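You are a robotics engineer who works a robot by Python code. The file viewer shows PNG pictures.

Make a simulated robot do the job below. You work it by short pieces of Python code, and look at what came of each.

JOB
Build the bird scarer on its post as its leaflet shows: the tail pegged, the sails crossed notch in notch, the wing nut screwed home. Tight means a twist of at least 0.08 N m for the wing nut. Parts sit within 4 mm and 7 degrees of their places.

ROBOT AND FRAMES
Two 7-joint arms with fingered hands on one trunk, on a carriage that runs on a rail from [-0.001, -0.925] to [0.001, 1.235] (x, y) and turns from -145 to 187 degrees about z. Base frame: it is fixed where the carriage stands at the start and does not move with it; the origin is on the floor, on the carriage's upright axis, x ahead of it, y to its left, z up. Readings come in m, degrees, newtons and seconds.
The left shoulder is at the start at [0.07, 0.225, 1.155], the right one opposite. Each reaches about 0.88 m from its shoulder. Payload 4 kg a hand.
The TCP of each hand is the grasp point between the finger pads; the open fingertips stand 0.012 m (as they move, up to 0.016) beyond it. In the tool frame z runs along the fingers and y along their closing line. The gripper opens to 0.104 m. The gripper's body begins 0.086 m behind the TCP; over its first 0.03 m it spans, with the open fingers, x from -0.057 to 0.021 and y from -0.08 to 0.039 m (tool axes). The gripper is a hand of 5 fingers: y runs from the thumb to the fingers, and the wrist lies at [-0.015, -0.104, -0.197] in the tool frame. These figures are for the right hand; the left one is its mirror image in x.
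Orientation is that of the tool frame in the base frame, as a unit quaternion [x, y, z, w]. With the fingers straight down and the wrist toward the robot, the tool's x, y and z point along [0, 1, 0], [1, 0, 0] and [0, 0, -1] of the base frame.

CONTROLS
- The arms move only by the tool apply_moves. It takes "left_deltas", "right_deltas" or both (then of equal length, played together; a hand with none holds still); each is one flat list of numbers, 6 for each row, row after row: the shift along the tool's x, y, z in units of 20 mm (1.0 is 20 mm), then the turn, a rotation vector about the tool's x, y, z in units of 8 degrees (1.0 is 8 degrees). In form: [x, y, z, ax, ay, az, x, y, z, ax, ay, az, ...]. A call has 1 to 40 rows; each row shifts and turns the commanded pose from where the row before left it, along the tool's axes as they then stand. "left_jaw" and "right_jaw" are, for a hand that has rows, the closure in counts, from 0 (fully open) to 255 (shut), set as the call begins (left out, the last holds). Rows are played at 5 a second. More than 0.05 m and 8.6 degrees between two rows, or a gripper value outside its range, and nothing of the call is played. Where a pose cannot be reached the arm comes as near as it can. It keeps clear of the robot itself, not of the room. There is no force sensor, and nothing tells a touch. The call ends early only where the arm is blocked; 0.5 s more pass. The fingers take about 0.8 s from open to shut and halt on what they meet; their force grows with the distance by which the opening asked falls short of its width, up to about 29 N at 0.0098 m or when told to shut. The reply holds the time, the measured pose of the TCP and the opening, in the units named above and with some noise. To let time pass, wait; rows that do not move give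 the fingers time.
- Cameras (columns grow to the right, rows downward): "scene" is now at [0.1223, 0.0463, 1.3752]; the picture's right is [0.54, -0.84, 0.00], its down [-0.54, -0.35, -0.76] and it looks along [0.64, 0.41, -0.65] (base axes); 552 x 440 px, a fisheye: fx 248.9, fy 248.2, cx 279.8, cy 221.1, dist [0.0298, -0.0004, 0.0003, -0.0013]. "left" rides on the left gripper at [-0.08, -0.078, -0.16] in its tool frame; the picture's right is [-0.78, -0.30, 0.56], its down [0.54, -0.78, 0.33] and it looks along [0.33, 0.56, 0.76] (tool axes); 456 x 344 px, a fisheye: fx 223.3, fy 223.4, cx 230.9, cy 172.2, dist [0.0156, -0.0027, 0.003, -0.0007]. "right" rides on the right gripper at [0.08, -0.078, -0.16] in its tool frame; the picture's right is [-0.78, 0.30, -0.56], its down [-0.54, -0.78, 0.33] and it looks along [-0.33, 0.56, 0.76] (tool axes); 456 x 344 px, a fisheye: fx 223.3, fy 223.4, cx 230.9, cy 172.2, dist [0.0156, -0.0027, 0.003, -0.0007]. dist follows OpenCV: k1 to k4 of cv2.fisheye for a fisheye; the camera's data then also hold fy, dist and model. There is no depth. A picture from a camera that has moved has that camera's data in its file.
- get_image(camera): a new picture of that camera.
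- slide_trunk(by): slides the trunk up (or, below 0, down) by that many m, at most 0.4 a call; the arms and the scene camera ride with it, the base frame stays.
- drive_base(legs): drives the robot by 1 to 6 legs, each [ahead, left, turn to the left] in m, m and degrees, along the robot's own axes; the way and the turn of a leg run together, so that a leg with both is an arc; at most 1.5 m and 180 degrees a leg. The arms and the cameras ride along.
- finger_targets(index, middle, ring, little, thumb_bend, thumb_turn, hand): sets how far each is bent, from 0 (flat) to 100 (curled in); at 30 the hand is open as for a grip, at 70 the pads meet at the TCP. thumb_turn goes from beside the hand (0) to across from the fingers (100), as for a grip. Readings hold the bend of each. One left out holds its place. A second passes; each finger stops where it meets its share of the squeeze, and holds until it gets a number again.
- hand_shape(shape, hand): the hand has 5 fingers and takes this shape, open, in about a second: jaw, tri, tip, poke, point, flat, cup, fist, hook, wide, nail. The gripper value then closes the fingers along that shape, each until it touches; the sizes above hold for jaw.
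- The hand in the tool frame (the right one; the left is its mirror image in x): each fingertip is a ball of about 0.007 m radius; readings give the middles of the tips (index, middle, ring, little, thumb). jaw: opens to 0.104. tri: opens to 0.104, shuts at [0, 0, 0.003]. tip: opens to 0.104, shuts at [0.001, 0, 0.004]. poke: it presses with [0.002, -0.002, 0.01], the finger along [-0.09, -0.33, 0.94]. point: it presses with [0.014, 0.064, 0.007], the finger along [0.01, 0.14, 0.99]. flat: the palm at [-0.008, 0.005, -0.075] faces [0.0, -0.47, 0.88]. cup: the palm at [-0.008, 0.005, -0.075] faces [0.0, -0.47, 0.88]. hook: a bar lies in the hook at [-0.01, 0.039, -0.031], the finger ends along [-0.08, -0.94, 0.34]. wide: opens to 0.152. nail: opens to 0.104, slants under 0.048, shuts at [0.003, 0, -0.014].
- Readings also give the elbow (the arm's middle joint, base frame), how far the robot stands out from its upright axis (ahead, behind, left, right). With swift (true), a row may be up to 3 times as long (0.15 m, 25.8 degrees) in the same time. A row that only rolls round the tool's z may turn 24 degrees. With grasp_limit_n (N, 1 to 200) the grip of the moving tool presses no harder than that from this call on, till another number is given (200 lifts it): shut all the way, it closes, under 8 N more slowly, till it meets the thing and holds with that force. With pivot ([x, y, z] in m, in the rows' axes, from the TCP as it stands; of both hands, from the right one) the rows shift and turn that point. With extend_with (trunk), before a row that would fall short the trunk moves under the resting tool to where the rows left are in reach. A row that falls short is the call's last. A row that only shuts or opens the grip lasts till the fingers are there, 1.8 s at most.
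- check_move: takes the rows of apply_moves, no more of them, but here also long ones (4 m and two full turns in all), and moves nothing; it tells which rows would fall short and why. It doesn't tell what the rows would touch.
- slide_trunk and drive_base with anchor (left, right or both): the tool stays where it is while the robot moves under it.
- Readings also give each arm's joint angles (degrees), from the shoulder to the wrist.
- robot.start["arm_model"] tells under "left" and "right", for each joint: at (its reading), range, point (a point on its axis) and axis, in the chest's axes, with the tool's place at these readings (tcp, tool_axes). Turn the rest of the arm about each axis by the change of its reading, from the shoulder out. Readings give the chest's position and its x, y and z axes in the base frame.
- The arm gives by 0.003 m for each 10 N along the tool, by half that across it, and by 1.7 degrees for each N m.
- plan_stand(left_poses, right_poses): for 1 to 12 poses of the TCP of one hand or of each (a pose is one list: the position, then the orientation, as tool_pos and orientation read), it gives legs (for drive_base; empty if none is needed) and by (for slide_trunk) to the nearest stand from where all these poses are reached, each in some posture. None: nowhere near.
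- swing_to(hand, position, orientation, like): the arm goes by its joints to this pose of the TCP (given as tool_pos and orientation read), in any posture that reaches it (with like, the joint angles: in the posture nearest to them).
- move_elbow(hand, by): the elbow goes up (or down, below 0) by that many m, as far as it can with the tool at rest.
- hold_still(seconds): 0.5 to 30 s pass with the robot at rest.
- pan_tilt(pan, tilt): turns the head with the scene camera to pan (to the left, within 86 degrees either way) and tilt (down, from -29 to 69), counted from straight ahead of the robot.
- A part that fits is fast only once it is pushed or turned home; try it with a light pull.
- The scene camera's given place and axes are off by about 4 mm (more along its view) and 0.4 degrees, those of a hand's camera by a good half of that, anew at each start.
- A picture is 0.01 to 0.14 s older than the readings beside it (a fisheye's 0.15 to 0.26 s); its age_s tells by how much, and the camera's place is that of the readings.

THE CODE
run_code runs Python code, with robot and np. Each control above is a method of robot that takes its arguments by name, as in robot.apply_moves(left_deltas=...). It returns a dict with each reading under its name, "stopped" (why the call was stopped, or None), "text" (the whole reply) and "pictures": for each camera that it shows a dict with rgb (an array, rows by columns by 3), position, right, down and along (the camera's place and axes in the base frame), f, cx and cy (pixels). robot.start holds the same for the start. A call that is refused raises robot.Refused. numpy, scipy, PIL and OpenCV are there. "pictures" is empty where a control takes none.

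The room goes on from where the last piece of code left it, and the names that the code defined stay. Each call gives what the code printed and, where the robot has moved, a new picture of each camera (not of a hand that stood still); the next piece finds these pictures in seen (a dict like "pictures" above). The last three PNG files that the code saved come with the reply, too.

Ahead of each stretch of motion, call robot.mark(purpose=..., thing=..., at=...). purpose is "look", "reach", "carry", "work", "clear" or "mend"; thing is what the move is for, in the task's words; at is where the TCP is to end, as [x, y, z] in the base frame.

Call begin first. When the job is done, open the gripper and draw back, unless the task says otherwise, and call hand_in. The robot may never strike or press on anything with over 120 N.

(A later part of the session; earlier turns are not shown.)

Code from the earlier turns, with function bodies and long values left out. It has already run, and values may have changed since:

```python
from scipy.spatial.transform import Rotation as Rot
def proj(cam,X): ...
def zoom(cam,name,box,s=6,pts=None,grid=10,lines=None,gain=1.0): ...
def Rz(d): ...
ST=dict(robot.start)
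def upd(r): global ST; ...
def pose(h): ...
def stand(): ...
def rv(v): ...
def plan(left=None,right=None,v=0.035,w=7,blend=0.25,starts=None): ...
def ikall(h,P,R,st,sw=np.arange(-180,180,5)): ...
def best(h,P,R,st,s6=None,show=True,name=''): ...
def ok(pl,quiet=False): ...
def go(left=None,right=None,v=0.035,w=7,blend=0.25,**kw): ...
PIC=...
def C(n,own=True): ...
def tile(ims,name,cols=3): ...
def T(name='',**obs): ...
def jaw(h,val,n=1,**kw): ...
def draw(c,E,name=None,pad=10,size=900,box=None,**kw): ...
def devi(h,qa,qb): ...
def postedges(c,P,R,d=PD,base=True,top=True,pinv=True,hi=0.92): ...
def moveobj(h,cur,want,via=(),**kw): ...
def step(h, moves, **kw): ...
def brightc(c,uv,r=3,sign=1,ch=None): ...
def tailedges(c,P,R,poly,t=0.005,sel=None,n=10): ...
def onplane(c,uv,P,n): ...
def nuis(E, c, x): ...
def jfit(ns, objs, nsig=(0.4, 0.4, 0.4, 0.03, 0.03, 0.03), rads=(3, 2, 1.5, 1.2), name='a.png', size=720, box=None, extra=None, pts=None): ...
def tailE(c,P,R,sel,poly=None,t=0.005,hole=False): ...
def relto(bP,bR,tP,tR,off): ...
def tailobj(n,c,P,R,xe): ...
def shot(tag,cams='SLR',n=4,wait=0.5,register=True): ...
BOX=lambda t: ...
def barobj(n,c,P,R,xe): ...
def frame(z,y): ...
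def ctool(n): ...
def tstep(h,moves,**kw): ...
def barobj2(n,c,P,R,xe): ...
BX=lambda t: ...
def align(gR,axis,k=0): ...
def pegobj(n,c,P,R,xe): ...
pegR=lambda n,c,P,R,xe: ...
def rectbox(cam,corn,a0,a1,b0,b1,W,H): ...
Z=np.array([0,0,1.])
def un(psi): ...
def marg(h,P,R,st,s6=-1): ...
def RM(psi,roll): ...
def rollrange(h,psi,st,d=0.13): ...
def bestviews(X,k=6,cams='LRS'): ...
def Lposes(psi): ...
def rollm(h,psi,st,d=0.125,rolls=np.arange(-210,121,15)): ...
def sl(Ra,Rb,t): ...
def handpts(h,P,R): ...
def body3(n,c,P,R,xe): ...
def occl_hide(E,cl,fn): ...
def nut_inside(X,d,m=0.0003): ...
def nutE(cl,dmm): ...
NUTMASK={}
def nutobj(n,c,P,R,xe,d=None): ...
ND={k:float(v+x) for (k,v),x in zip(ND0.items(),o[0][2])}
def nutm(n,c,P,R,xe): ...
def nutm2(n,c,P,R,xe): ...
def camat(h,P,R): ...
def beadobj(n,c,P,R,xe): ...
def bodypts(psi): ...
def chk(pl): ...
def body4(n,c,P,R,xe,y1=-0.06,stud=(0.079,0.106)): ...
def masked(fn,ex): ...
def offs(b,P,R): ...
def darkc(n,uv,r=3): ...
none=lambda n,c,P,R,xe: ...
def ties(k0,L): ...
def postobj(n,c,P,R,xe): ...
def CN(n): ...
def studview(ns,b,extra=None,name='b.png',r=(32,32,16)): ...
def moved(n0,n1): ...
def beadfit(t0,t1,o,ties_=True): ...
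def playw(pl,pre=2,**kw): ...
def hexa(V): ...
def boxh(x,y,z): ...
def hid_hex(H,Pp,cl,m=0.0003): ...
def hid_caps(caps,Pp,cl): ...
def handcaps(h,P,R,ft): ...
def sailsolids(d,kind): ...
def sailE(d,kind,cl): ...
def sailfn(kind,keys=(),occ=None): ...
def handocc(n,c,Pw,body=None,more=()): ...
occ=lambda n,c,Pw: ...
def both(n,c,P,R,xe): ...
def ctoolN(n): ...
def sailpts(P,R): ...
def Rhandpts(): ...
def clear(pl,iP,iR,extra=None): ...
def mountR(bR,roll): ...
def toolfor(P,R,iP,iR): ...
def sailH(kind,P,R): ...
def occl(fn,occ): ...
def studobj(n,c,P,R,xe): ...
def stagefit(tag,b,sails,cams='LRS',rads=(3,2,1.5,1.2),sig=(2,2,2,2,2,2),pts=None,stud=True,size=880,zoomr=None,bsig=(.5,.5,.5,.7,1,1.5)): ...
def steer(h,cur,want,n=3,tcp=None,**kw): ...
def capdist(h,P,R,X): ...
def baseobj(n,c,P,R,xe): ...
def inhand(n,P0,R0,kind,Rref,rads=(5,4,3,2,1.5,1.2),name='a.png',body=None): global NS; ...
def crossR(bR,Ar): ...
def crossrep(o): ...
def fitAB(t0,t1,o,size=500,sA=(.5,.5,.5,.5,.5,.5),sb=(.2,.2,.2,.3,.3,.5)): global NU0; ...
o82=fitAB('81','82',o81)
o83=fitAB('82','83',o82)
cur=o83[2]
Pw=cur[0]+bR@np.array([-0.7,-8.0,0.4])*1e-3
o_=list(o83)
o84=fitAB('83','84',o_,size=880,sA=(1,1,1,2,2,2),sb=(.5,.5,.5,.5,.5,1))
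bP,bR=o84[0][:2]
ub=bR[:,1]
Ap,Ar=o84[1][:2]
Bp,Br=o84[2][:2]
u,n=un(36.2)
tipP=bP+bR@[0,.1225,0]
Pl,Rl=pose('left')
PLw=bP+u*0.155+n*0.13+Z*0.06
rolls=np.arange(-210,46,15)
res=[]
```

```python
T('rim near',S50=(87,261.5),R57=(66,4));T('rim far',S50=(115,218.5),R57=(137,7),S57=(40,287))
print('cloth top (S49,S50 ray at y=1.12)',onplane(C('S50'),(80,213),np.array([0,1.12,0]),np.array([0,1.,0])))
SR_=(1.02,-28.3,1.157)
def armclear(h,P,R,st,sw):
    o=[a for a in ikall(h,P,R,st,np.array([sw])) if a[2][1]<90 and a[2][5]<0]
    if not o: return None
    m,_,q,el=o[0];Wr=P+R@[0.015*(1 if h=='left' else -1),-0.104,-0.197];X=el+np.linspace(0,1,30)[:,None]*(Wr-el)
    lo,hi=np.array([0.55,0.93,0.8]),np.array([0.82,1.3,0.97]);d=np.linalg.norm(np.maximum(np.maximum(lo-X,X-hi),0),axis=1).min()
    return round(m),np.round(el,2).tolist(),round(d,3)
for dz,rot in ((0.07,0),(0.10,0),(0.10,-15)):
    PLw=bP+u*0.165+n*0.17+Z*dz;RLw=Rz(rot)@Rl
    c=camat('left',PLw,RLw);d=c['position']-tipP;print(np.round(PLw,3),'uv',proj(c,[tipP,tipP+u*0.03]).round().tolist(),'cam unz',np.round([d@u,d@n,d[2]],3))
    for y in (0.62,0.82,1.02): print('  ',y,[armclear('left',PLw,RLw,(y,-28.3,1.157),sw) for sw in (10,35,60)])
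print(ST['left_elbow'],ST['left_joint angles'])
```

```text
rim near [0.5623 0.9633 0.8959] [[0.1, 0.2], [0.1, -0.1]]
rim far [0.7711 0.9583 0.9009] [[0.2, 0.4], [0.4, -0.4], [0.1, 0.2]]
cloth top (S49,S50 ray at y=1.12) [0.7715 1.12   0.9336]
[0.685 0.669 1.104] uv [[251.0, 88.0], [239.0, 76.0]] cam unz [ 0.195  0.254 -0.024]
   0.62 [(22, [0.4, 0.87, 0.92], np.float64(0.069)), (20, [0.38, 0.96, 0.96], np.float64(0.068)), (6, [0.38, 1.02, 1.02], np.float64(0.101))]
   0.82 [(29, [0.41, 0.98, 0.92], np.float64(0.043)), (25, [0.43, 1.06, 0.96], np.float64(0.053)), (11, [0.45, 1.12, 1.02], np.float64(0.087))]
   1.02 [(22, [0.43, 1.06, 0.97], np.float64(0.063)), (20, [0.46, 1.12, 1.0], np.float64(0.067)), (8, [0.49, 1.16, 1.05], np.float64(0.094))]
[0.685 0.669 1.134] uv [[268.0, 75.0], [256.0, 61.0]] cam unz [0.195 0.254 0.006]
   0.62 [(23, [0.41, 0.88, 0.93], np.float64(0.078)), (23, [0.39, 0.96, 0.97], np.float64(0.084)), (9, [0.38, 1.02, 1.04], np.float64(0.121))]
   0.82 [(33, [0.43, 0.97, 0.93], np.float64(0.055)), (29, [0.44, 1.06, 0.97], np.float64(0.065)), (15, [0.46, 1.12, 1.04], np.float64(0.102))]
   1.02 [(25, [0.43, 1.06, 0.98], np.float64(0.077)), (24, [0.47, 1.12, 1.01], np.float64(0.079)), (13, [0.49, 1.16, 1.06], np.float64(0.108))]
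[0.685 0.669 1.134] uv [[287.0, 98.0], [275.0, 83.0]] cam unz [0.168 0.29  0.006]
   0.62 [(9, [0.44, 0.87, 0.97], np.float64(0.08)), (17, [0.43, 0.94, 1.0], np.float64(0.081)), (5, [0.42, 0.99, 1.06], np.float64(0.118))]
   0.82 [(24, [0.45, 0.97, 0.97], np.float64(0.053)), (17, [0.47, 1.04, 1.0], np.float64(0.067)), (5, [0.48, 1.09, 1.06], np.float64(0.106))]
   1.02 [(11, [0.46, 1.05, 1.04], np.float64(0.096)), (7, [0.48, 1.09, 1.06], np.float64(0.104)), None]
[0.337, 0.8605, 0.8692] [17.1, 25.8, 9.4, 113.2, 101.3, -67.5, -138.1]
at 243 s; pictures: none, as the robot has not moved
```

```python
DY=np.array([0,0.40,0])
PLw=bP+u*0.14+n*0.185+Z*0.08;RLw=Rl
print([round(marg('left',PLw,RLw,(y,-28.3,1.157))) for y in (0.62,0.82,1.02)],proj(camat('left',PLw,RLw),tipP))
XS=np.r_[sailpts(Ap,Ar),sailpts(Bp,Br),bodypts(36.2)]
wl=[(Pl+ub*0.055,Rl),(bP+u*0.175+n*0.12+Z*0.07,Rl),(PLw,RLw)]
def RN_(roll): 
    y=np.cross(ub,np.cross(Z,ub));y/=np.linalg.norm(y);return frame(-ub,rv(-ub*roll)@y)
Pr,Rr=pose('right');P1=np.array([0.39,0.27,1.05]);R1=RN_(-180)
wr=[([0.50,0.31,1.04],sl(Rr,R1,0.25)),(P1,R1)]
pl=plan(left=wl,right=wr,v=0.04,w=8);ok(pl)
print('R-parts',[capdist('right',P,R,XS) for P,R in zip(*pl['right'])]);print('L-parts',[capdist('left',P,R,XS) for P,R in zip(*pl['left'])])
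print('ride',[capdist('right',P1+DY*t,R1,XS) for t in np.linspace(0,1,11)])
print([round(marg('right',P,R,stand())) for P,R in zip(*pl['right'])])
Pn=tipP+ub*0.012
full=wr+[(Pn+ub*0.04-DY,R1),(Pn-DY,R1)]+[(Pn-DY,RN_(r)) for r in (-120,-60,0,20,-60,-120,-180)]
pp=plan(right=full,v=0.08,w=18,blend=0);r=chk(pp)['right'];print(len(pp['right'][0]),r['text'][:600])
for r_ in (-180,-120,-60,0): best('right',Pn,RN_(r_),SR_,-1,name=str(r_))
best('right',P1,R1,stand(),-1);print(ST['right_joint angles'])
```

```text
[24, 26, 24] [[242.8405  68.2245]]
left 18 rows ok
right 18 rows ok
R-parts [79, 80, 82, 86, 88, 86, 81, 72, 64, 58, 55, 55, 50, 49, 53, 61, 74, 85, 92]
L-parts [-2, -4, 4, 18, 30, 37, 44, 48, 54, 57, 61, 66, 72, 74, 70, 65, 60, 58, 58]
ride [92, 70, 54, 46, 48, 53, 77, 109, 144, 178, 212]
[48, 48, 48, 48, 49, 49, 47, 43, 42, 42, 38, 34, 35, 34, 30, 26, 23, 20, 18]
35 every row is in reach
right fingertips at the last pose, as now bent (base frame): [[0.562, 0.136, 1.028], [0.575, 0.147, 1.031], [0.548, 0.211, 1.044], [0.554, 0.222, 1.046], [0.568, 0.141, 1.051]]
right -180 margin 31 sw 100 [  96.   21. -100.   85.   45.  -84.  -85.] elbow [0.19 0.55 1.19] sw range -10 125
right -120 margin 43 sw 55 [ 56.  29. -51. 101.  11. -63. -64.] elbow [0.11 0.53 1.  ] sw range -15 125
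right -60 margin 46 sw 55 [ 44.  31. -53.  98. -47. -42.  25.] elbow [0.07 0.55 0.95] sw range -15 125
right 0 margin 38 sw 55 [ 48.  18. -62.  79. -77. -77.  96.] elbow [0.13 0.59 0.94] sw range -15 125
right  margin 18 sw 120 [ 117.   18. -114.  126.   64.  -96.  -48.] elbow [0.18 0.17 1.3 ] sw range -5 125
[84.9, 22.9, -71.3, 87.0, 83.0, -61.8, 1.7]
at 243 s; pictures: scene
```

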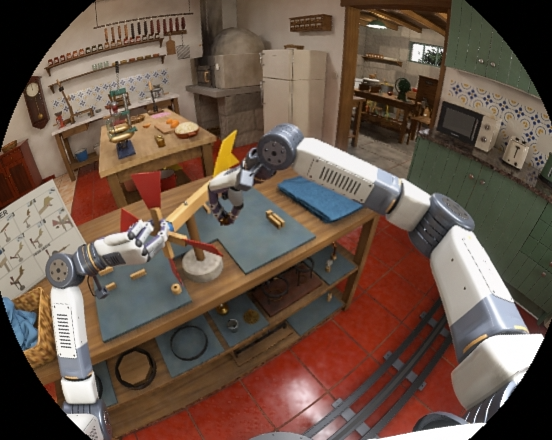

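```python
for P1,r1 in (([0.39,0.27,1.05],-150),([0.395,0.22,1.05],-150),([0.395,0.22,1.05],-180),([0.395,0.22,1.02],-130)): print(P1,r1,round(marg('right',P1,RN_(r1),stand())),min(capdist('right',np.array(P1)+DY*t,RN_(r1),XS) for t in np.linspace(0,1,21)))
robot.mark(purpose="clear",thing="second sail: let go and draw back",at=[float(x) for x in PLw])
jaw('left',180,grasp_limit_n=4)
shot('85',wait=0)
o85=stagefit('85',(bP,bR),[(1,Ap,Ar),(-1,Bp,Br)],stud=False,size=600,rads=(6,4,3,2,1.5,1.2),sig=[(1,1,1,2,2,2)]*2);crossrep(o85)
```

```text
[0.39, 0.27, 1.05] -150 9 39
[0.395, 0.22, 1.05] -150 10 34
[0.395, 0.22, 1.05] -180 19 41
[0.395, 0.22, 1.02] -130 7 42
left width 0.0303 [58.0, 58.0, 97.0, 97.0, 59.0, 100.0] [[-8.1, 23.1, 3.6], [8.5, 22.4, 4.4], [25.1, -6.8, -57.7], [36.6, -6.9, -63.5], [0.1, -23.0, 2.9]]
S85 1349 [-0.31  0.54 -1.55  0.08  0.02 -0.04] [0.34 0.19 0.23 0.01 0.02 0.01]
L85 38 [ 0.24  0.12  0.47  0.05 -0.05 -0.01] [0.92 0.86 0.96 0.04 0.05 0.04]
R85 772 [ 0.14 -1.16  2.02 -0.12  0.01 -0.02] [0.21 0.26 0.35 0.01 0.01 0.01]
  L85 313 / 330 med 0.29;  R85 238 / 263 med 0.2;  S85 295 / 308 med 0.19;
 nuis {'L85': [-0.5, -3.3, 4.1, 0.2, 0.1, 0.2], 'R85': [0.3, -0.3, -0.2, 0.0, -0.0, 0.0], 'S85': [0.0, 0.5, -0.1, 0.0, -0.0, 0.0]}
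 pose [0.6453 0.4356 1.0335] [ 1.93 -1.12 36.03] []
 pose [0.5838 0.5192 1.036 ] [-89.06  -1.17  34.87] []
 pose [0.5843 0.5194 1.0356] [  50.36  -86.96 -104.72] []
 pose [0.6458 0.4357 0.824 ] [ 0.02 -0.02 -0.  ] [0.]
sail 0 centre in body mm [ -0.51 103.87  -1.06] normal lean x,z [ 1.16 -1.01] long axis deg 0.08 world 1.17
sail 1 centre in body mm [  0.04 103.6   -1.47] normal lean x,z [ 0.38 -0.  ] long axis deg 91.23 world 86.96
B in A frame mm [ 0.55  0.41 -0.24] cross angle -91.15 lean [-0.77 -1.01]
at 245 s; pictures: scene, left, a.png
```

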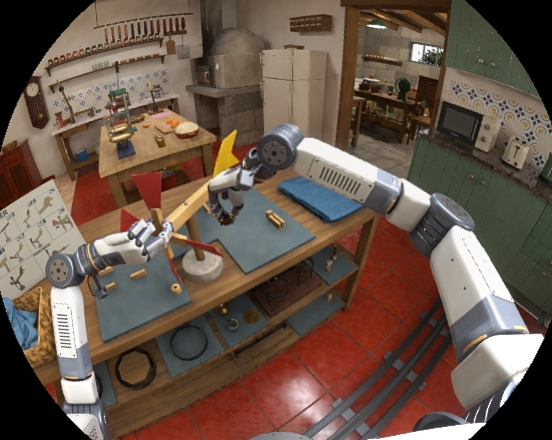

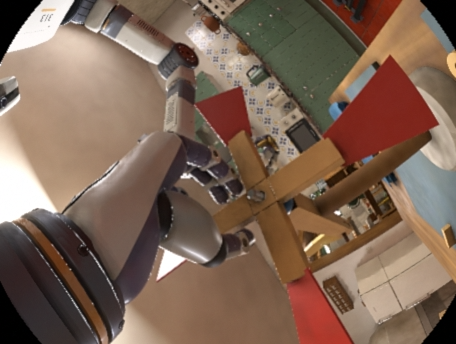

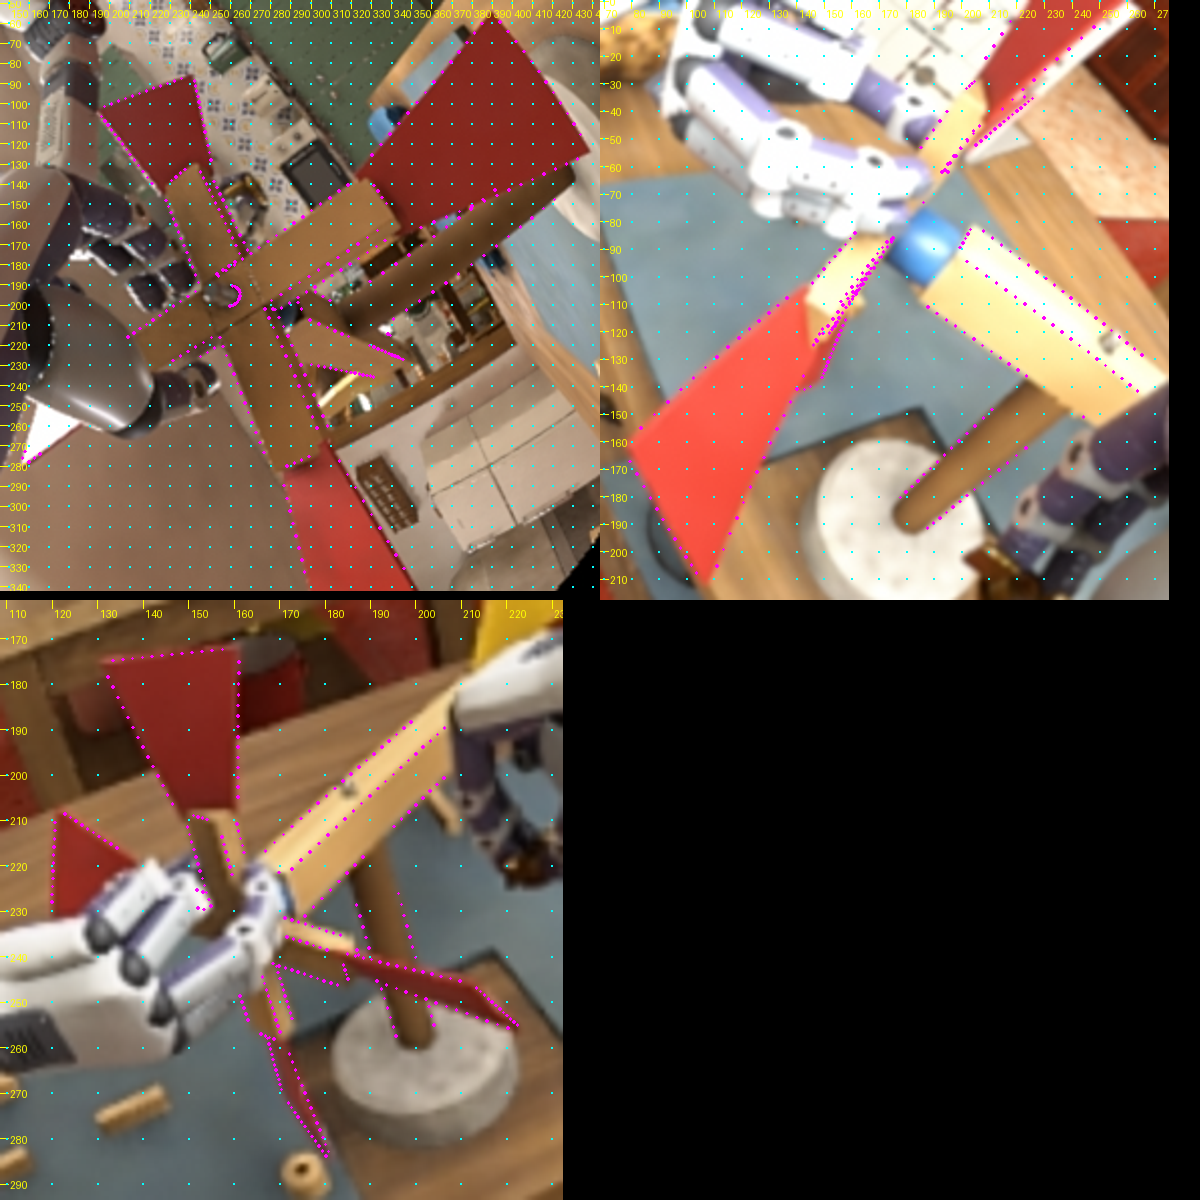

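```python
bP,bR=o85[0][:2];ub=bR[:,1];Ap,Ar=o85[1][:2];Bp,Br=o85[2][:2]
Pl,Rl=pose('left');Pr,Rr=pose('right');P1=np.array([0.39,0.25,1.05]);R1=RN_(-180)
wl=[(Pl+ub*0.055+Z*0.004,Rl),(bP+u*0.175+n*0.12+Z*0.07,Rl),(PLw,Rl)]
wr=[([0.50,0.305,1.04],sl(Rr,R1,0.25)),(P1,R1)]
robot.mark(purpose="carry",thing="wing nut to the stud",at=[float(x) for x in tipP+ub*0.012])
go(left=wl,right=wr,v=0.04,w=8)
shot('86',wait=0.5)
tile([zoom(C(k),None,(190,180,260,245),8) for k in ('R56','R85','R86')],'a.png',3)
print(ST['left_elbow'],ST['right_elbow'],ST['right_fingertips'])
```

```text
left at [0.7114 0.6586 1.1126] err mm [-0.3  0.8 -1.1] deg [ 0.  0. -0.] w 0.0301 q [  33.   39.   17.   81.  116.  -86. -149.]
right at [0.3906 0.2496 1.0472] err mm [ 0.6 -0.4 -2.8] deg [0.  0.1 0. ] w 0.0067 q [ 112.   23. -110.  127.   59. -100.  -52.]
S86 1086 [-1.48  0.68 -1.52  0.09  0.03 -0.06] [0.31 0.2  0.27 0.01 0.02 0.01]
L86 31 [-0.04  0.14 -0.03 -0.12 -0.05  0.07] [0.98 0.98 1.   0.04 0.05 0.05]
R86 314 [ 1.36 -2.88  0.05  0.09  0.01 -0.05] [0.44 0.37 0.45 0.02 0.02 0.02]
[0.4123, 0.8992, 0.9518] [0.1648, 0.1387, 1.2705] [[0.0076, 0.0092, 0.0044], [-0.009, 0.0054, 0.0027], [-0.0248, -0.0047, -0.065], [-0.0364, -0.0064, -0.0698], [0.0004, -0.0145, 0.0029]]
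at 249 s; pictures: scene, right, left, a.png
```

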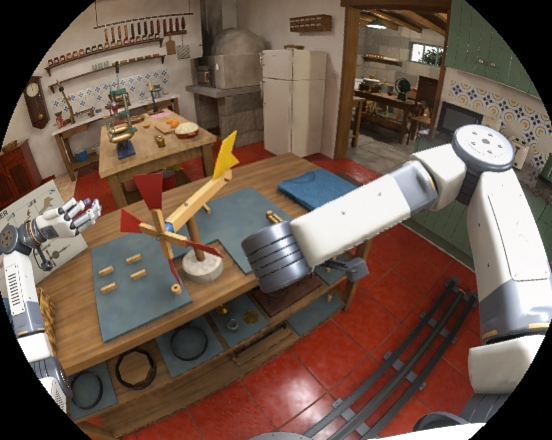

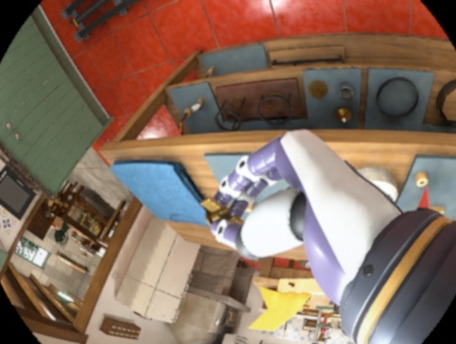

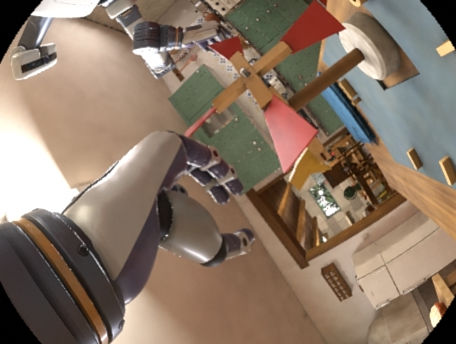

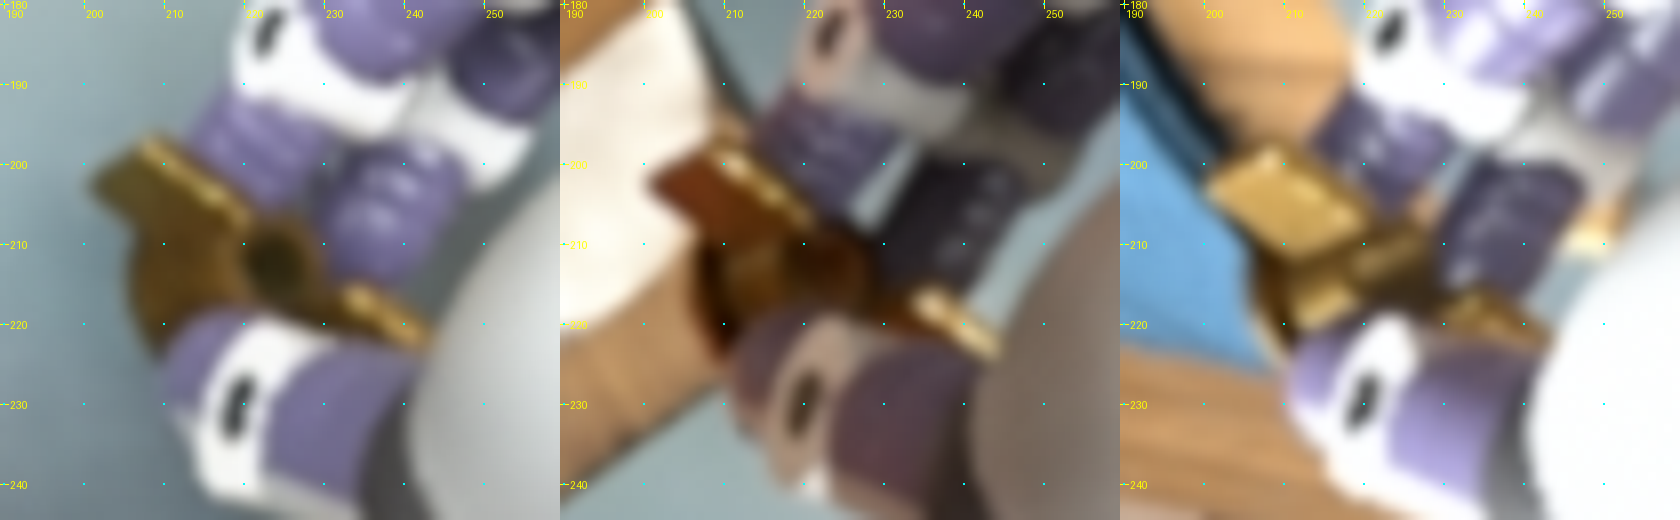

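```python
hd=np.radians(stand()[1]);dy=0.40
r=upd(robot.drive_base(legs=[[float(dy*np.sin(hd)),float(dy*np.cos(hd)),0]],anchor='left'))
print(stand(),pose('left')[0],pose('right')[0],ST['left_joint angles'],ST['right_joint angles'],ST['left_elbow'],ST['t'])
shot('87',wait=0.5)
```

```text
(1.0112, -28.5, 1.1554) [0.7107 0.6564 1.1127] [0.391  0.6466 1.0463] [59.1, 4.6, -13.1, 57.5, 91.2, -57.5, -154.8] [111.7, 23.3, -110.1, 126.4, 59.1, -100.6, -52.6] [0.4454, 1.0565, 0.9967] 258.0
S87 901 [-1.55  1.45 -0.62  0.11  0.04 -0.02] [0.43 0.21 0.36 0.01 0.02 0.01]
L87 66 [ 0.2  -1.11 -0.21 -0.03 -0.03 -0.01] [0.88 0.64 0.98 0.04 0.05 0.04]
R87 357 [ 1.46 -2.66  0.06  0.11  0.03 -0.15] [0.24 0.25 0.24 0.02 0.02 0.02]
at 258 s; pictures: scene, right
```

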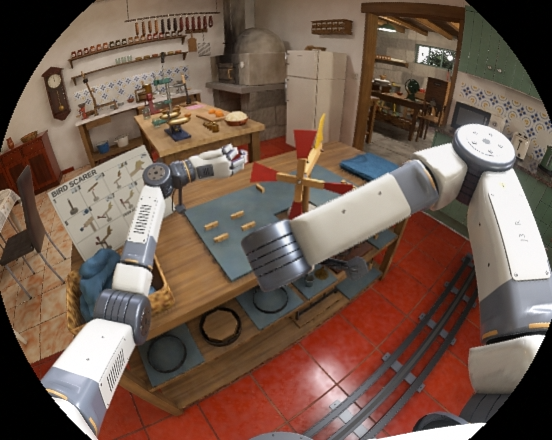

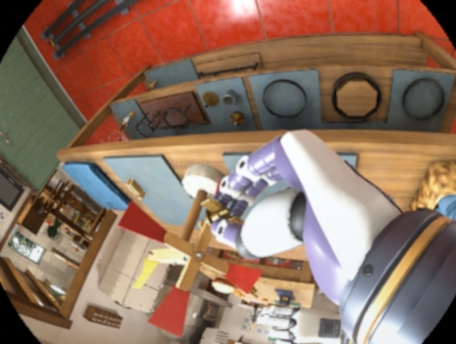

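```python
NS={'L':(3,3,3,.3,.3,.3),'R':(2,2,2,.15,.15,.15),'S':(1,1,1,.05,.05,.05)};NU0={'L':[-0.5,-3,3.5,0,0,0]}
BY={'R':-0.10,'S':-0.10,'L':-0.10}
def handocc(n,c,Pw,body=None,more=()):
    st=PIC[n]['st'];hd=np.zeros(len(Pw),bool)
    for h in ('left','right'):
        P=np.array(st[h+'_tool_pos']);R=Rot.from_quat(st[h+'_orientation']).as_matrix();s=1 if h=='right' else -1
        caps=handcaps(h,P,R,st[h+'_fingertips'])
        if n[0]!=h[0].upper():
            Wr=P+R@[-0.015*s,-0.104,-0.197];caps+=[(Wr,np.array(st[h+'_elbow']),0.052),(P+R@[0.08*s,-0.078,-0.165],P+R@[0.03*s,-0.09,-0.175],0.022)]
        hd|=hid_caps(caps,Pw,c['position'])
    if body is not None:
        P,R=body[:2];Pb=(Pw-P)@R;cl=R.T@(c['position']-P)
        for H in [boxh((-.014,.014),(-.225,.077),(-.017,.017)),boxh((-.013,.013),(.07,.097),(-.013,.013)),boxh((-.004,.004),(.07,.123),(-.004,.004)),boxh((-.014,.014),(-.014,.014),(-.19,0))]: hd|=hid_hex(H,Pb,cl)
    for H,P,R in more: hd|=hid_hex(H,(Pw-P)@R,R.T@(c['position']-P),-0.0005)
    return hd
o87=stagefit('87',(bP,bR),[(1,Ap,Ar),(-1,Bp,Br)],stud=False,size=800,rads=(5,4,3,2,1.5,1.2),sig=[(1,1,1,1,1,1)]*2);crossrep(o87)
studview(['L87','R87','S87'],o87[0],name='b.png',r=(18,18,11))
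```

```text
L87 351 / 361 med 0.27;  R87 306 / 356 med 0.21;  S87 290 / 294 med 0.18;
 nuis {'L87': [-0.3, -3.8, 3.4, 0.3, -0.3, 0.0], 'R87': [-0.0, -0.4, 1.0, -0.0, -0.0, -0.1], 'S87': [0.6, 0.1, -0.2, -0.0, 0.0, 0.0]}
 pose [0.6452 0.4355 1.0336] [ 1.76 -1.51 35.82] []
 pose [0.5845 0.5194 1.0359] [-90.96  -1.65  34.63] []
 pose [0.584  0.5192 1.0358] [  53.06  -86.43 -107.58] []
 pose [0.6455 0.4354 0.824 ] [0.   0.02 0.  ] [-0.4]
sail 0 centre in body mm [ -0.03 103.58  -0.88] normal lean x,z [ 1.19 -2.75] long axis deg 0.18 world 1.65
sail 1 centre in body mm [ -0.61 103.67  -0.94] normal lean x,z [0.34 0.38] long axis deg 91.35 world 86.43
B in A frame mm [-0.58  0.05  0.08] cross angle -91.17 lean [-0.84 -3.12]
at 258 s; pictures: a.png, b.png
```

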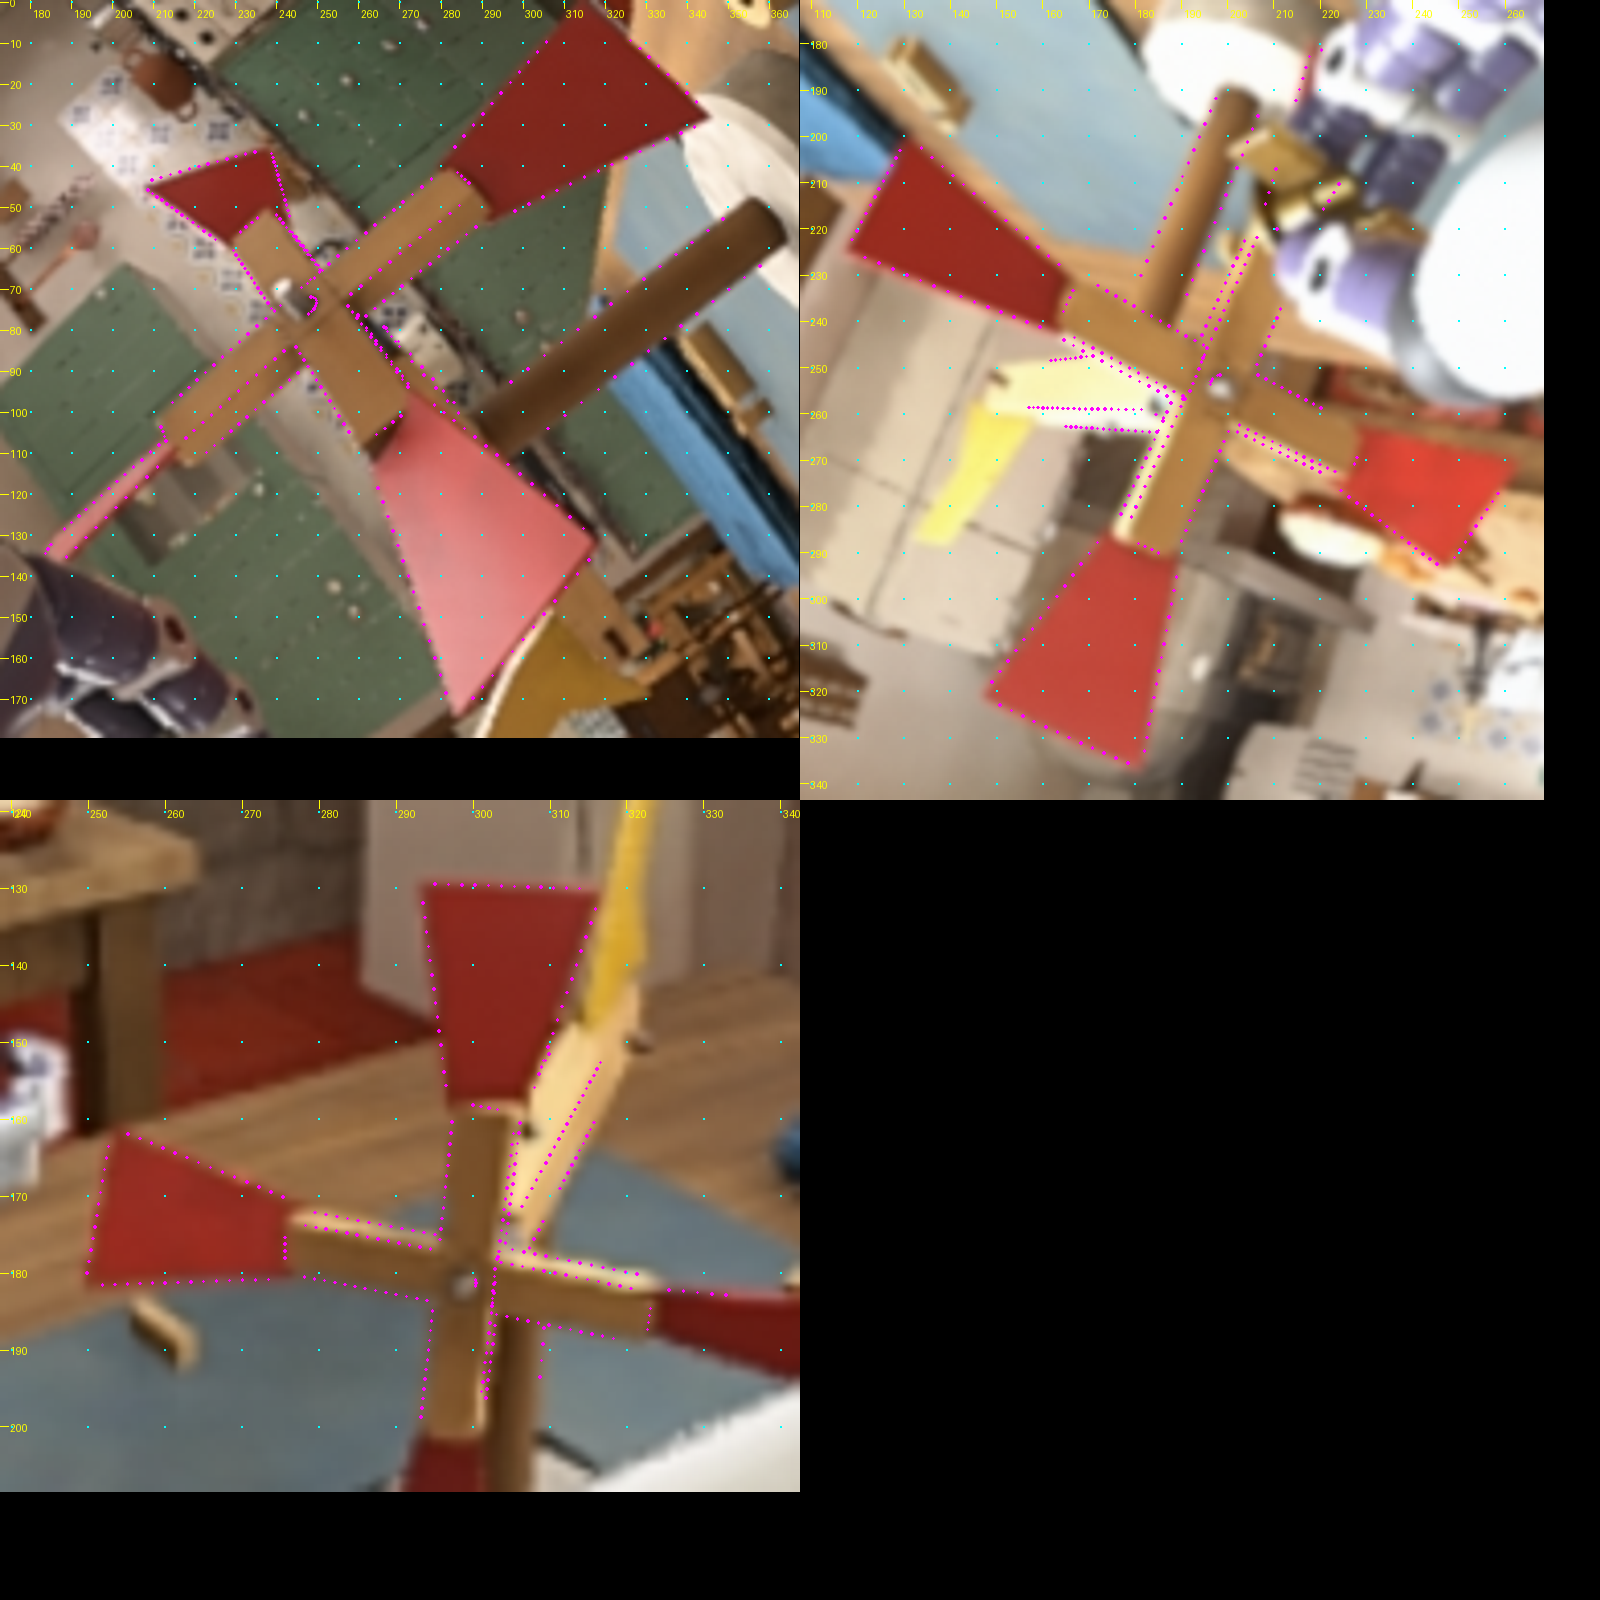

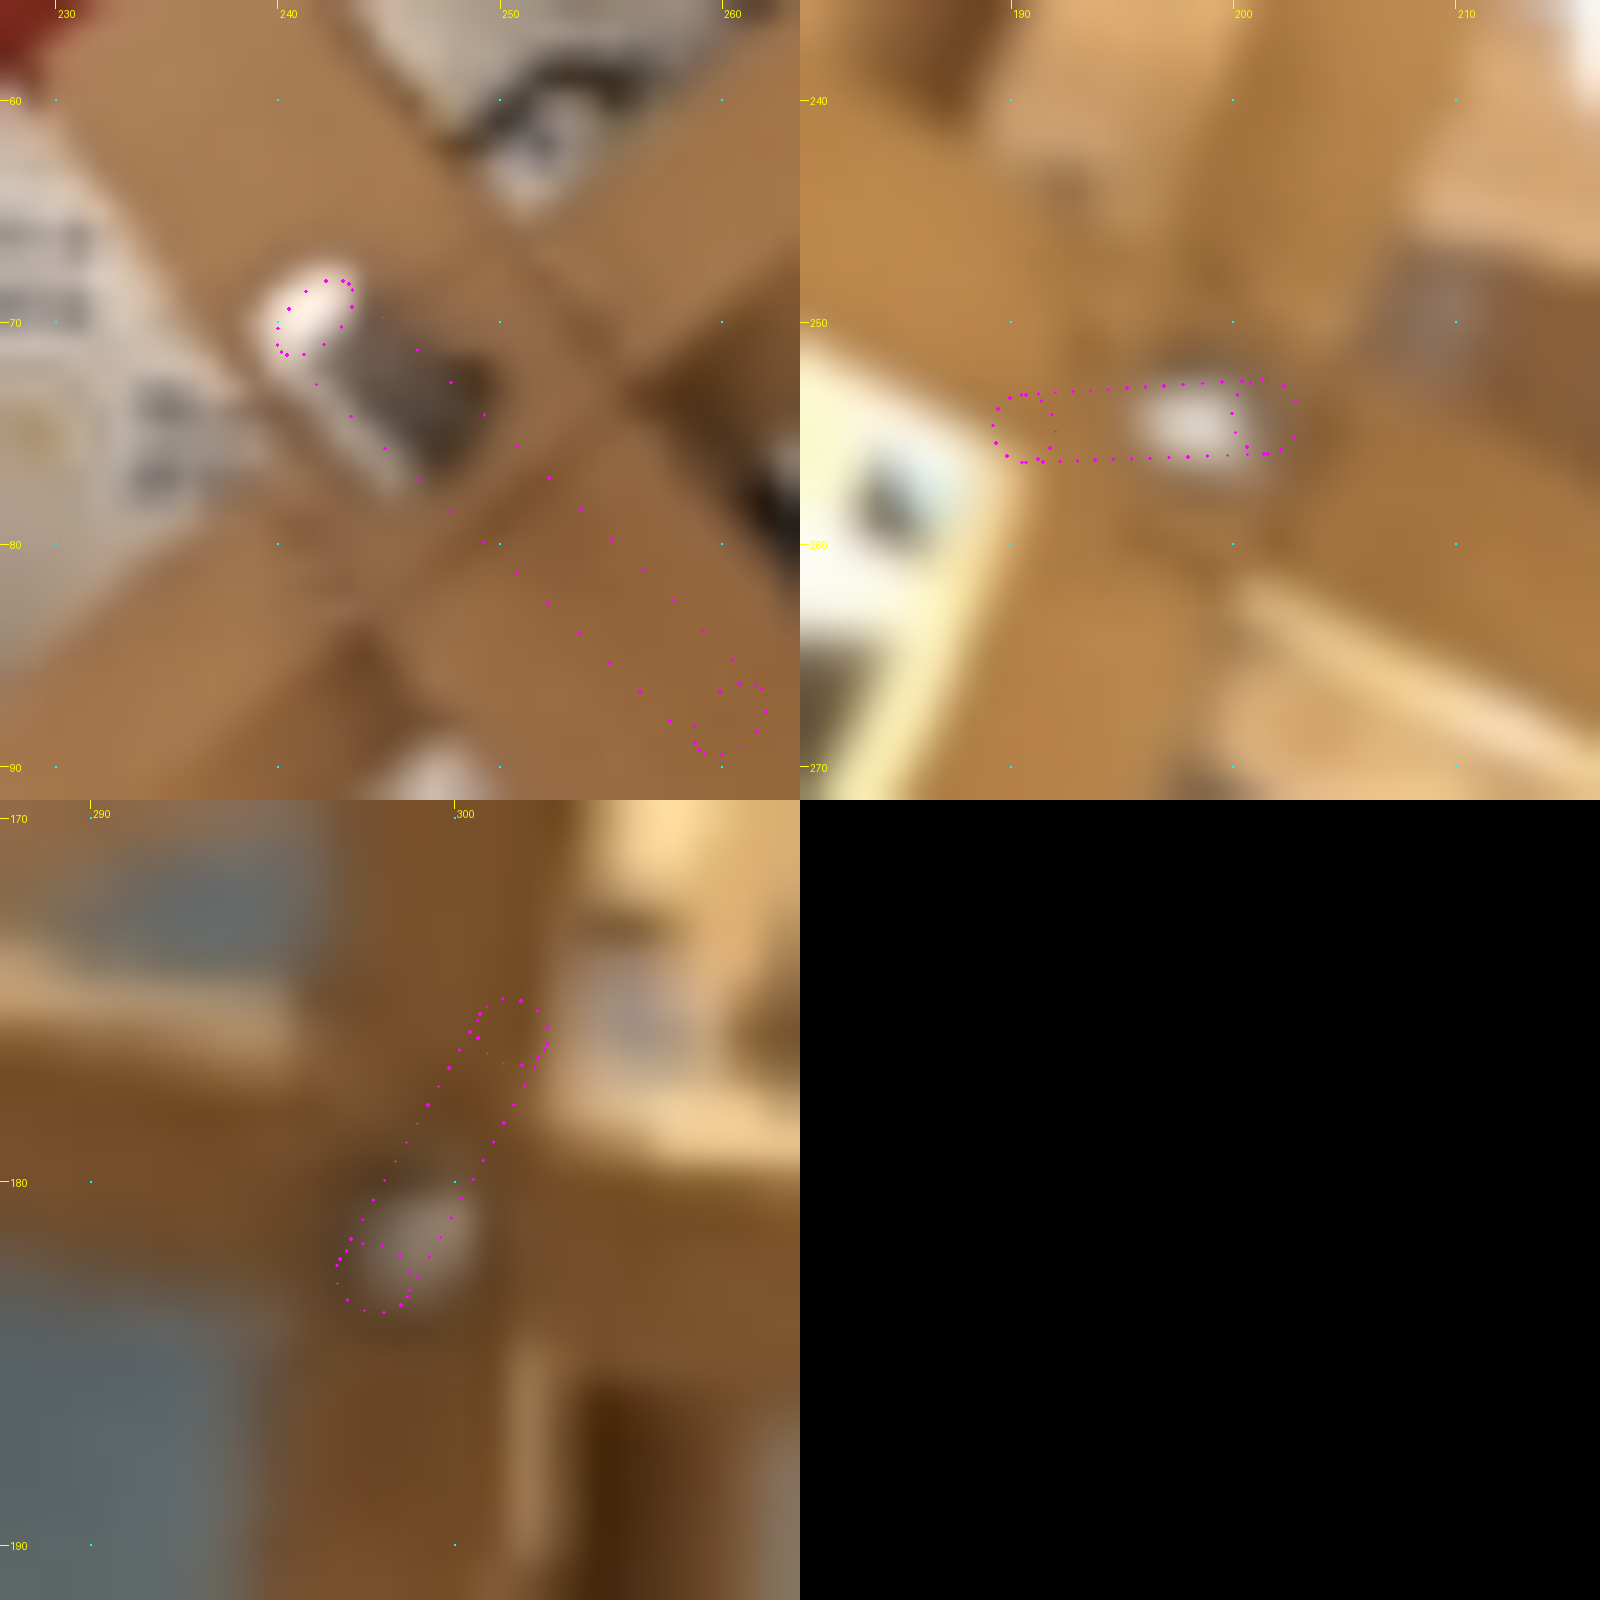

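```python
bP,bR=o87[0][:2];ub=bR[:,1];Ap,Ar=o87[1][:2];Bp,Br=o87[2][:2];tipP=bP+bR@[0,.122,0];NU87={n[0]:v.copy() for n,v in NU.items()}
def fingercaps(n,shrink=0.0015):
    st=PIC[n]['st'];P=np.array(st['right_tool_pos']);R=Rot.from_quat(st['right_orientation']).as_matrix()
    if n[0]=='R': P,R=ctool(n)
    return [(a,b,r-shrink) for a,b,r in handcaps('right',P,R,st['right_fingertips'])]
def nutfn(tool=None,shrink=0.0015):
    cache={}
    def g(n,c,P,R,xe):
        if n not in cache: NUTMASK.pop(n,None)
        E=nutobj(n,c,P,R,[],ND);Pp,Tt=E[0]
        if n not in cache or len(cache[n])!=len(Pp):
            caps=fingercaps(n,shrink) if tool is None or n[0]=='R' else [(a,b,r-shrink) for a,b,r in handcaps('right',*tool,PIC[n]['st']['right_fingertips'])]
            cache[n]=~hid_caps(caps,Pp,c['position'])
        k=cache[n];return [(Pp[k],Tt[k])] if k.any() else []
    return g
FL=np.diag([1.,-1,-1])
def nutinhand(n,jP,jR,name=None,rads=(2.5,2,1.5,1.2),sig=(1.5,1.5,1.5,3,3,5)):
    global NS,NU0
    old=NS,NU0;NS={'R':(.01,.01,.01,.001,.001,.001)};NU0={}
    Pt,Rt=ctool(n);o=jfit([n],[(Pt+Rt@jP,Rt@jR,sig,nutfn())],rads=rads,name=None);NS,NU0=old
    jP,jR=Rt.T@(o[0][0]-Pt),Rt.T@o[0][1];print(n,'nut in tool',np.round(jP*1000,2),np.round(Rot.from_matrix(jR@FL).as_rotvec(degrees=True),1))
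    return jP,jR,draw(C(n),nutfn()(n,C(n),o[0][0],o[0][1],[]),size=600,box=(195,188,251,236))
ims=[];jP,jR=np.array([0.0005,-0.0015,0.0135]),FL
for k in ('R56','R57','R70','R85','R86','R87'):
    jP,jR,im=nutinhand(k,jP,jR);ims.append(im)
tile(ims,'a.png',3)
```

```text
R56 67 / 80 med 0.31;
 nuis {'R56': [-0.0, -0.0, -0.0, -0.0, 0.0, -0.0]}
 pose [0.6677 0.195  0.8586] [  3.     0.79 166.93] []
R56 nut in tool [ 0.76 -3.23 14.97] [ 3.  -0.4  6.4]
  R57 74 / 84 med 0.43;
 nuis {'R57': [0.0, -0.0, -0.0, -0.0, -0.0, -0.0]}
 pose [0.5506 0.3705 1.0233] [ -5.3    4.27 114.07] []
R57 nut in tool [-1.14 -3.18 15.96] [ 2.5 -5.2  8.1]
  R70 62 / 78 med 0.27;
 nuis {'R70': [-0.0, -0.0, 0.0, -0.0, 0.0, -0.0]}
 pose [0.5499 0.3703 1.023 ] [ -3.78   4.82 110.8 ] []
R70 nut in tool [-0.91 -4.19 15.71] [ 4.3 -5.9 11.4]
  R85 66 / 76 med 0.31;
 nuis {'R85': [0.0, 0.0, 0.0, 0.0, -0.0, 0.0]}
 pose [0.5497 0.3703 1.0238] [ -4.23   3.64 113.36] []
R85 nut in tool [-0.54 -3.61 15.09] [ 3.6 -4.6  8.9]
  R86 58 / 76 med 0.39;
 nuis {'R86': [0.0, -0.0, 0.0, -0.0, -0.0, -0.0]}
 pose [0.3974 0.2371 1.0489] [  95.61    9.69 -139.09] []
R86 nut in tool [-0.41 -3.97 15.69] [ 7.3 -4.6 10. ]
  R87 63 / 81 med 0.38;
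 nuis {'R87': [-0.0, 0.0, 0.0, -0.0, -0.0, 0.0]}
 pose [0.3974 0.6353 1.0497] [  95.53    9.07 -138.79] []
R87 nut in tool [-0.27 -4.36 15.18] [ 7.2 -4.9  9.4]
at 258 s; pictures: a.png
```

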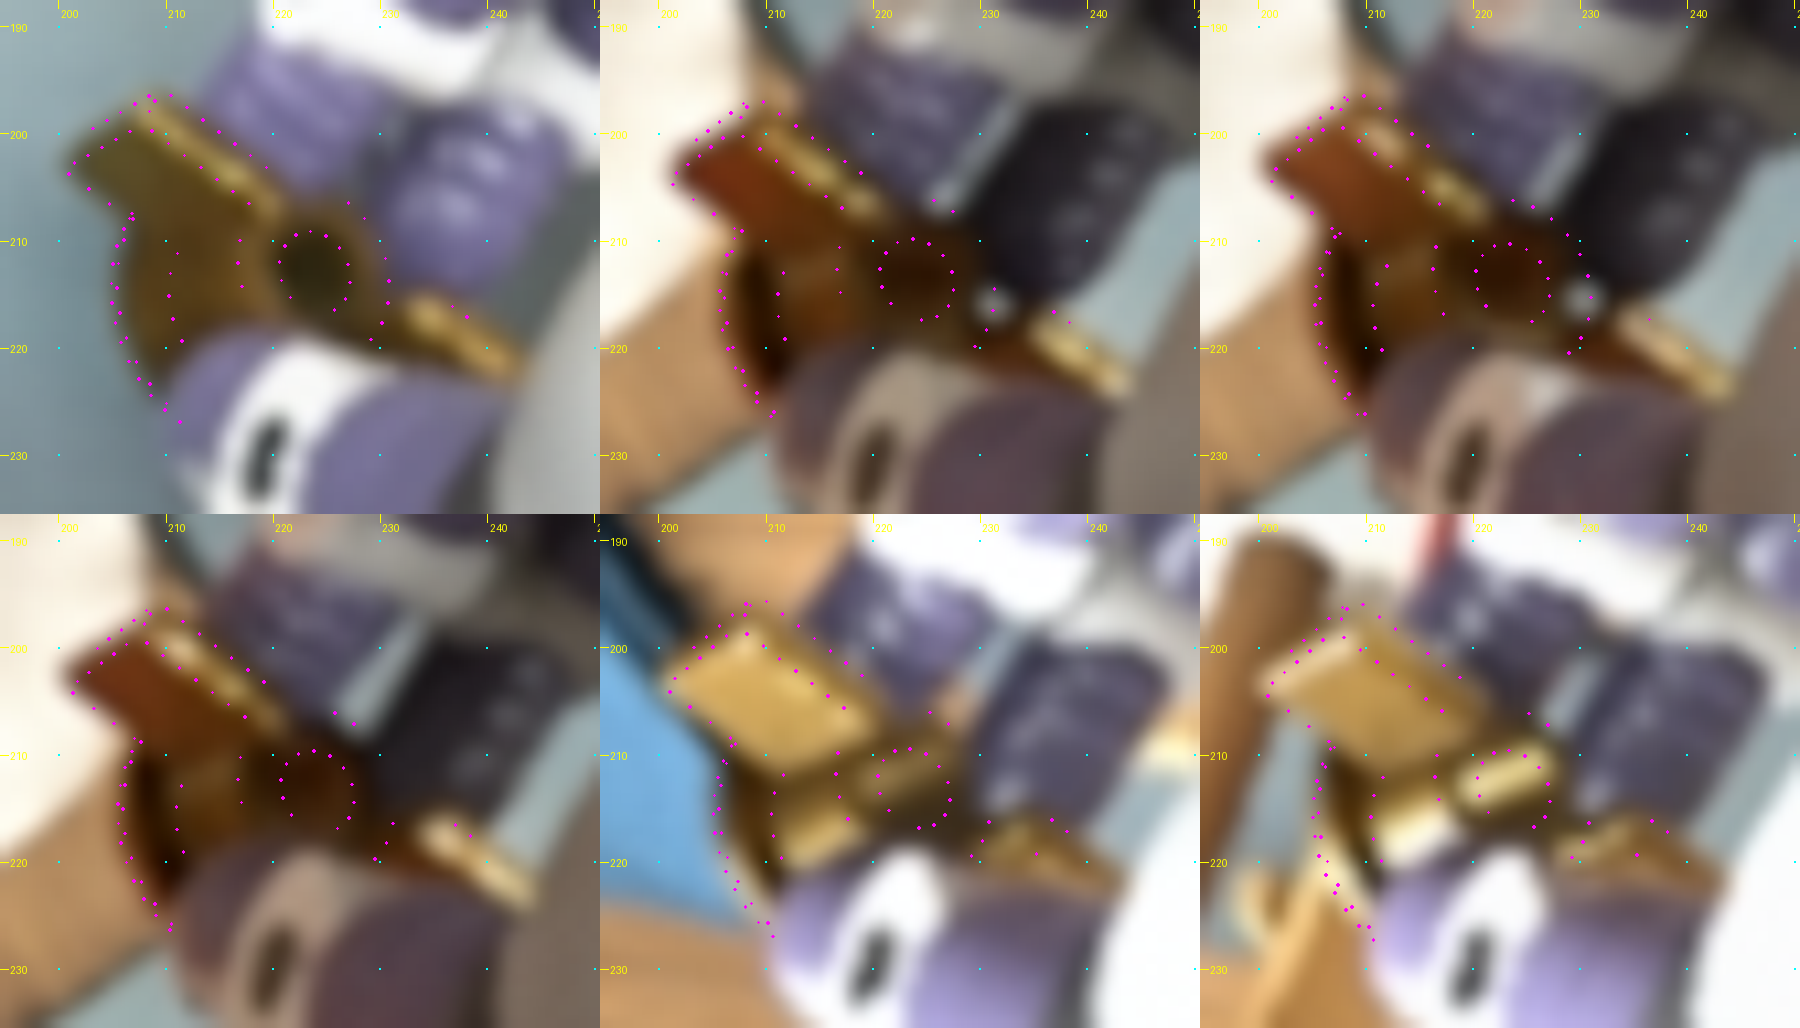

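```python
import inspect
print(tipP,ub,bP,jP,pose('right'))
print(NS,NU0)
```

```text
        objs.append((P,R,sig[i] if isinstance(sig,list) else sig,sailfn(k,(),lambda n,c,Pw,oth=oth:handocc(n,c,Pw,b,oth))))
    objs.append((POST[0],POST[1],POST[2],occl(postobj,po),[0],[.3]))
    o=jfit(ns,objs,rads=rads,name='a.png',size=size,pts=pts)
    for i in range(len(sails)):
        Q=o[0][1].T@o[1+i][1];p=o[0][1].T@(o[1+i][0]-o[0][0])*1000
        print('sail',i,'centre in body mm',np.round(p,2),'normal lean x,z',np.round(np.degrees(Q[[0,2],2]),2),'long axis deg',round(np.degrees(np.arctan2(Q[2,0],Q[0,0])),2),'world',round(np.degrees(np.arcsin(o[1+i][1][2,0])),2))
    return o

[0.5738 0.5343 1.0373] [-0.5856  0.81    0.0307] [0.6452 0.4355 1.0336] [-0.0003 -0.0044  0.0152] (array([0.3908, 0.6466, 1.0464]), array([[-0.8106, -0.023 ,  0.5852],
       [-0.5856,  0.0297, -0.8101],
       [ 0.0012, -0.9993, -0.0376]]))
{'L': (3, 3, 3, 0.3, 0.3, 0.3), 'R': (2, 2, 2, 0.15, 0.15, 0.15), 'S': (1, 1, 1, 0.05, 0.05, 0.05)} {'L': [-0.5, -3, 3.5, 0, 0, 0]}
at 258 s; pictures: none, as the robot has not moved
```

```python
print(ND,NU87)
from PIL import Image
ims=[Image.fromarray(np.clip(PIC[k+'87']['rgb'],0,255).astype(np.uint8)).resize((900,int(900*PIC[k+'87']['rgb'].shape[0]/PIC[k+'87']['rgb'].shape[1])),Image.LANCZOS) for k in 'SLR' if k+'87' in PIC]
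tile(ims,'a.png',2)
```

```text
    k0=len(x0);x0+=[0]*6*len(ns);sg+=[v for n in ns for v in NS.get(n[0],nsig)]
    xi=np.array(x0,float)
    for i,n in enumerate(ns): xi[k0+6*i:k0+6*i+6]=NU0.get(n[0],0)
    with contextlib.redirect_stdout(b_): x=efit(m,xi,cams,sg,rads=rads,pts=pf,prior=x0)
    print(b_.getvalue().strip().split('\n')[-1])
    if name: tile([draw(cams[n],m(x,n,cams[n]),size=size,box=(box or {}).get(n)) for n in ns if m(x,n,cams[n])],name,2)
    print(' nuis',{n:np.round(x[k0+6*i:k0+6*i+6],1).tolist() for i,n in enumerate(ns)});global NU;NU={n:x[k0+6*i:k0+6*i+6] for i,n in enumerate(ns)}
    out=[]
    for o,(a,b) in zip(objs,sl):
        P,R=PR6(x[a:a+6],o[0],o[1]);print(' pose',P,np.round(Rot.from_matrix(R).as_euler('xyz',degrees=True),2),np.round(x[a+6:b],1));out.append((P,R,x[a+6:b]))
    return out

{'rf': 12.203394495366862, 'hf': 1.0017647244749497, 'rh': 7.30974797255631, 'hh': 12.074982135390883, 'ro': 3.431186430703066, 'w0': 6.999880774602044, 'w1': 20.54723148964752, 'wz0': 4.361082195864312, 'wz1': 17.545866083779167, 'wt': 1.8055110754296835} {'L': array([-0.3081, -3.8215,  3.3738,  0.2548, -0.2622,  0.0461]), 'R': array([-0.0121, -0.3723,  0.9982, -0.0472, -0.028 , -0.098 ]), 'S': array([ 0.5544,  0.1123, -0.2489, -0.006 ,  0.0004,  0.0199])}
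at 258 s; pictures: a.png
```

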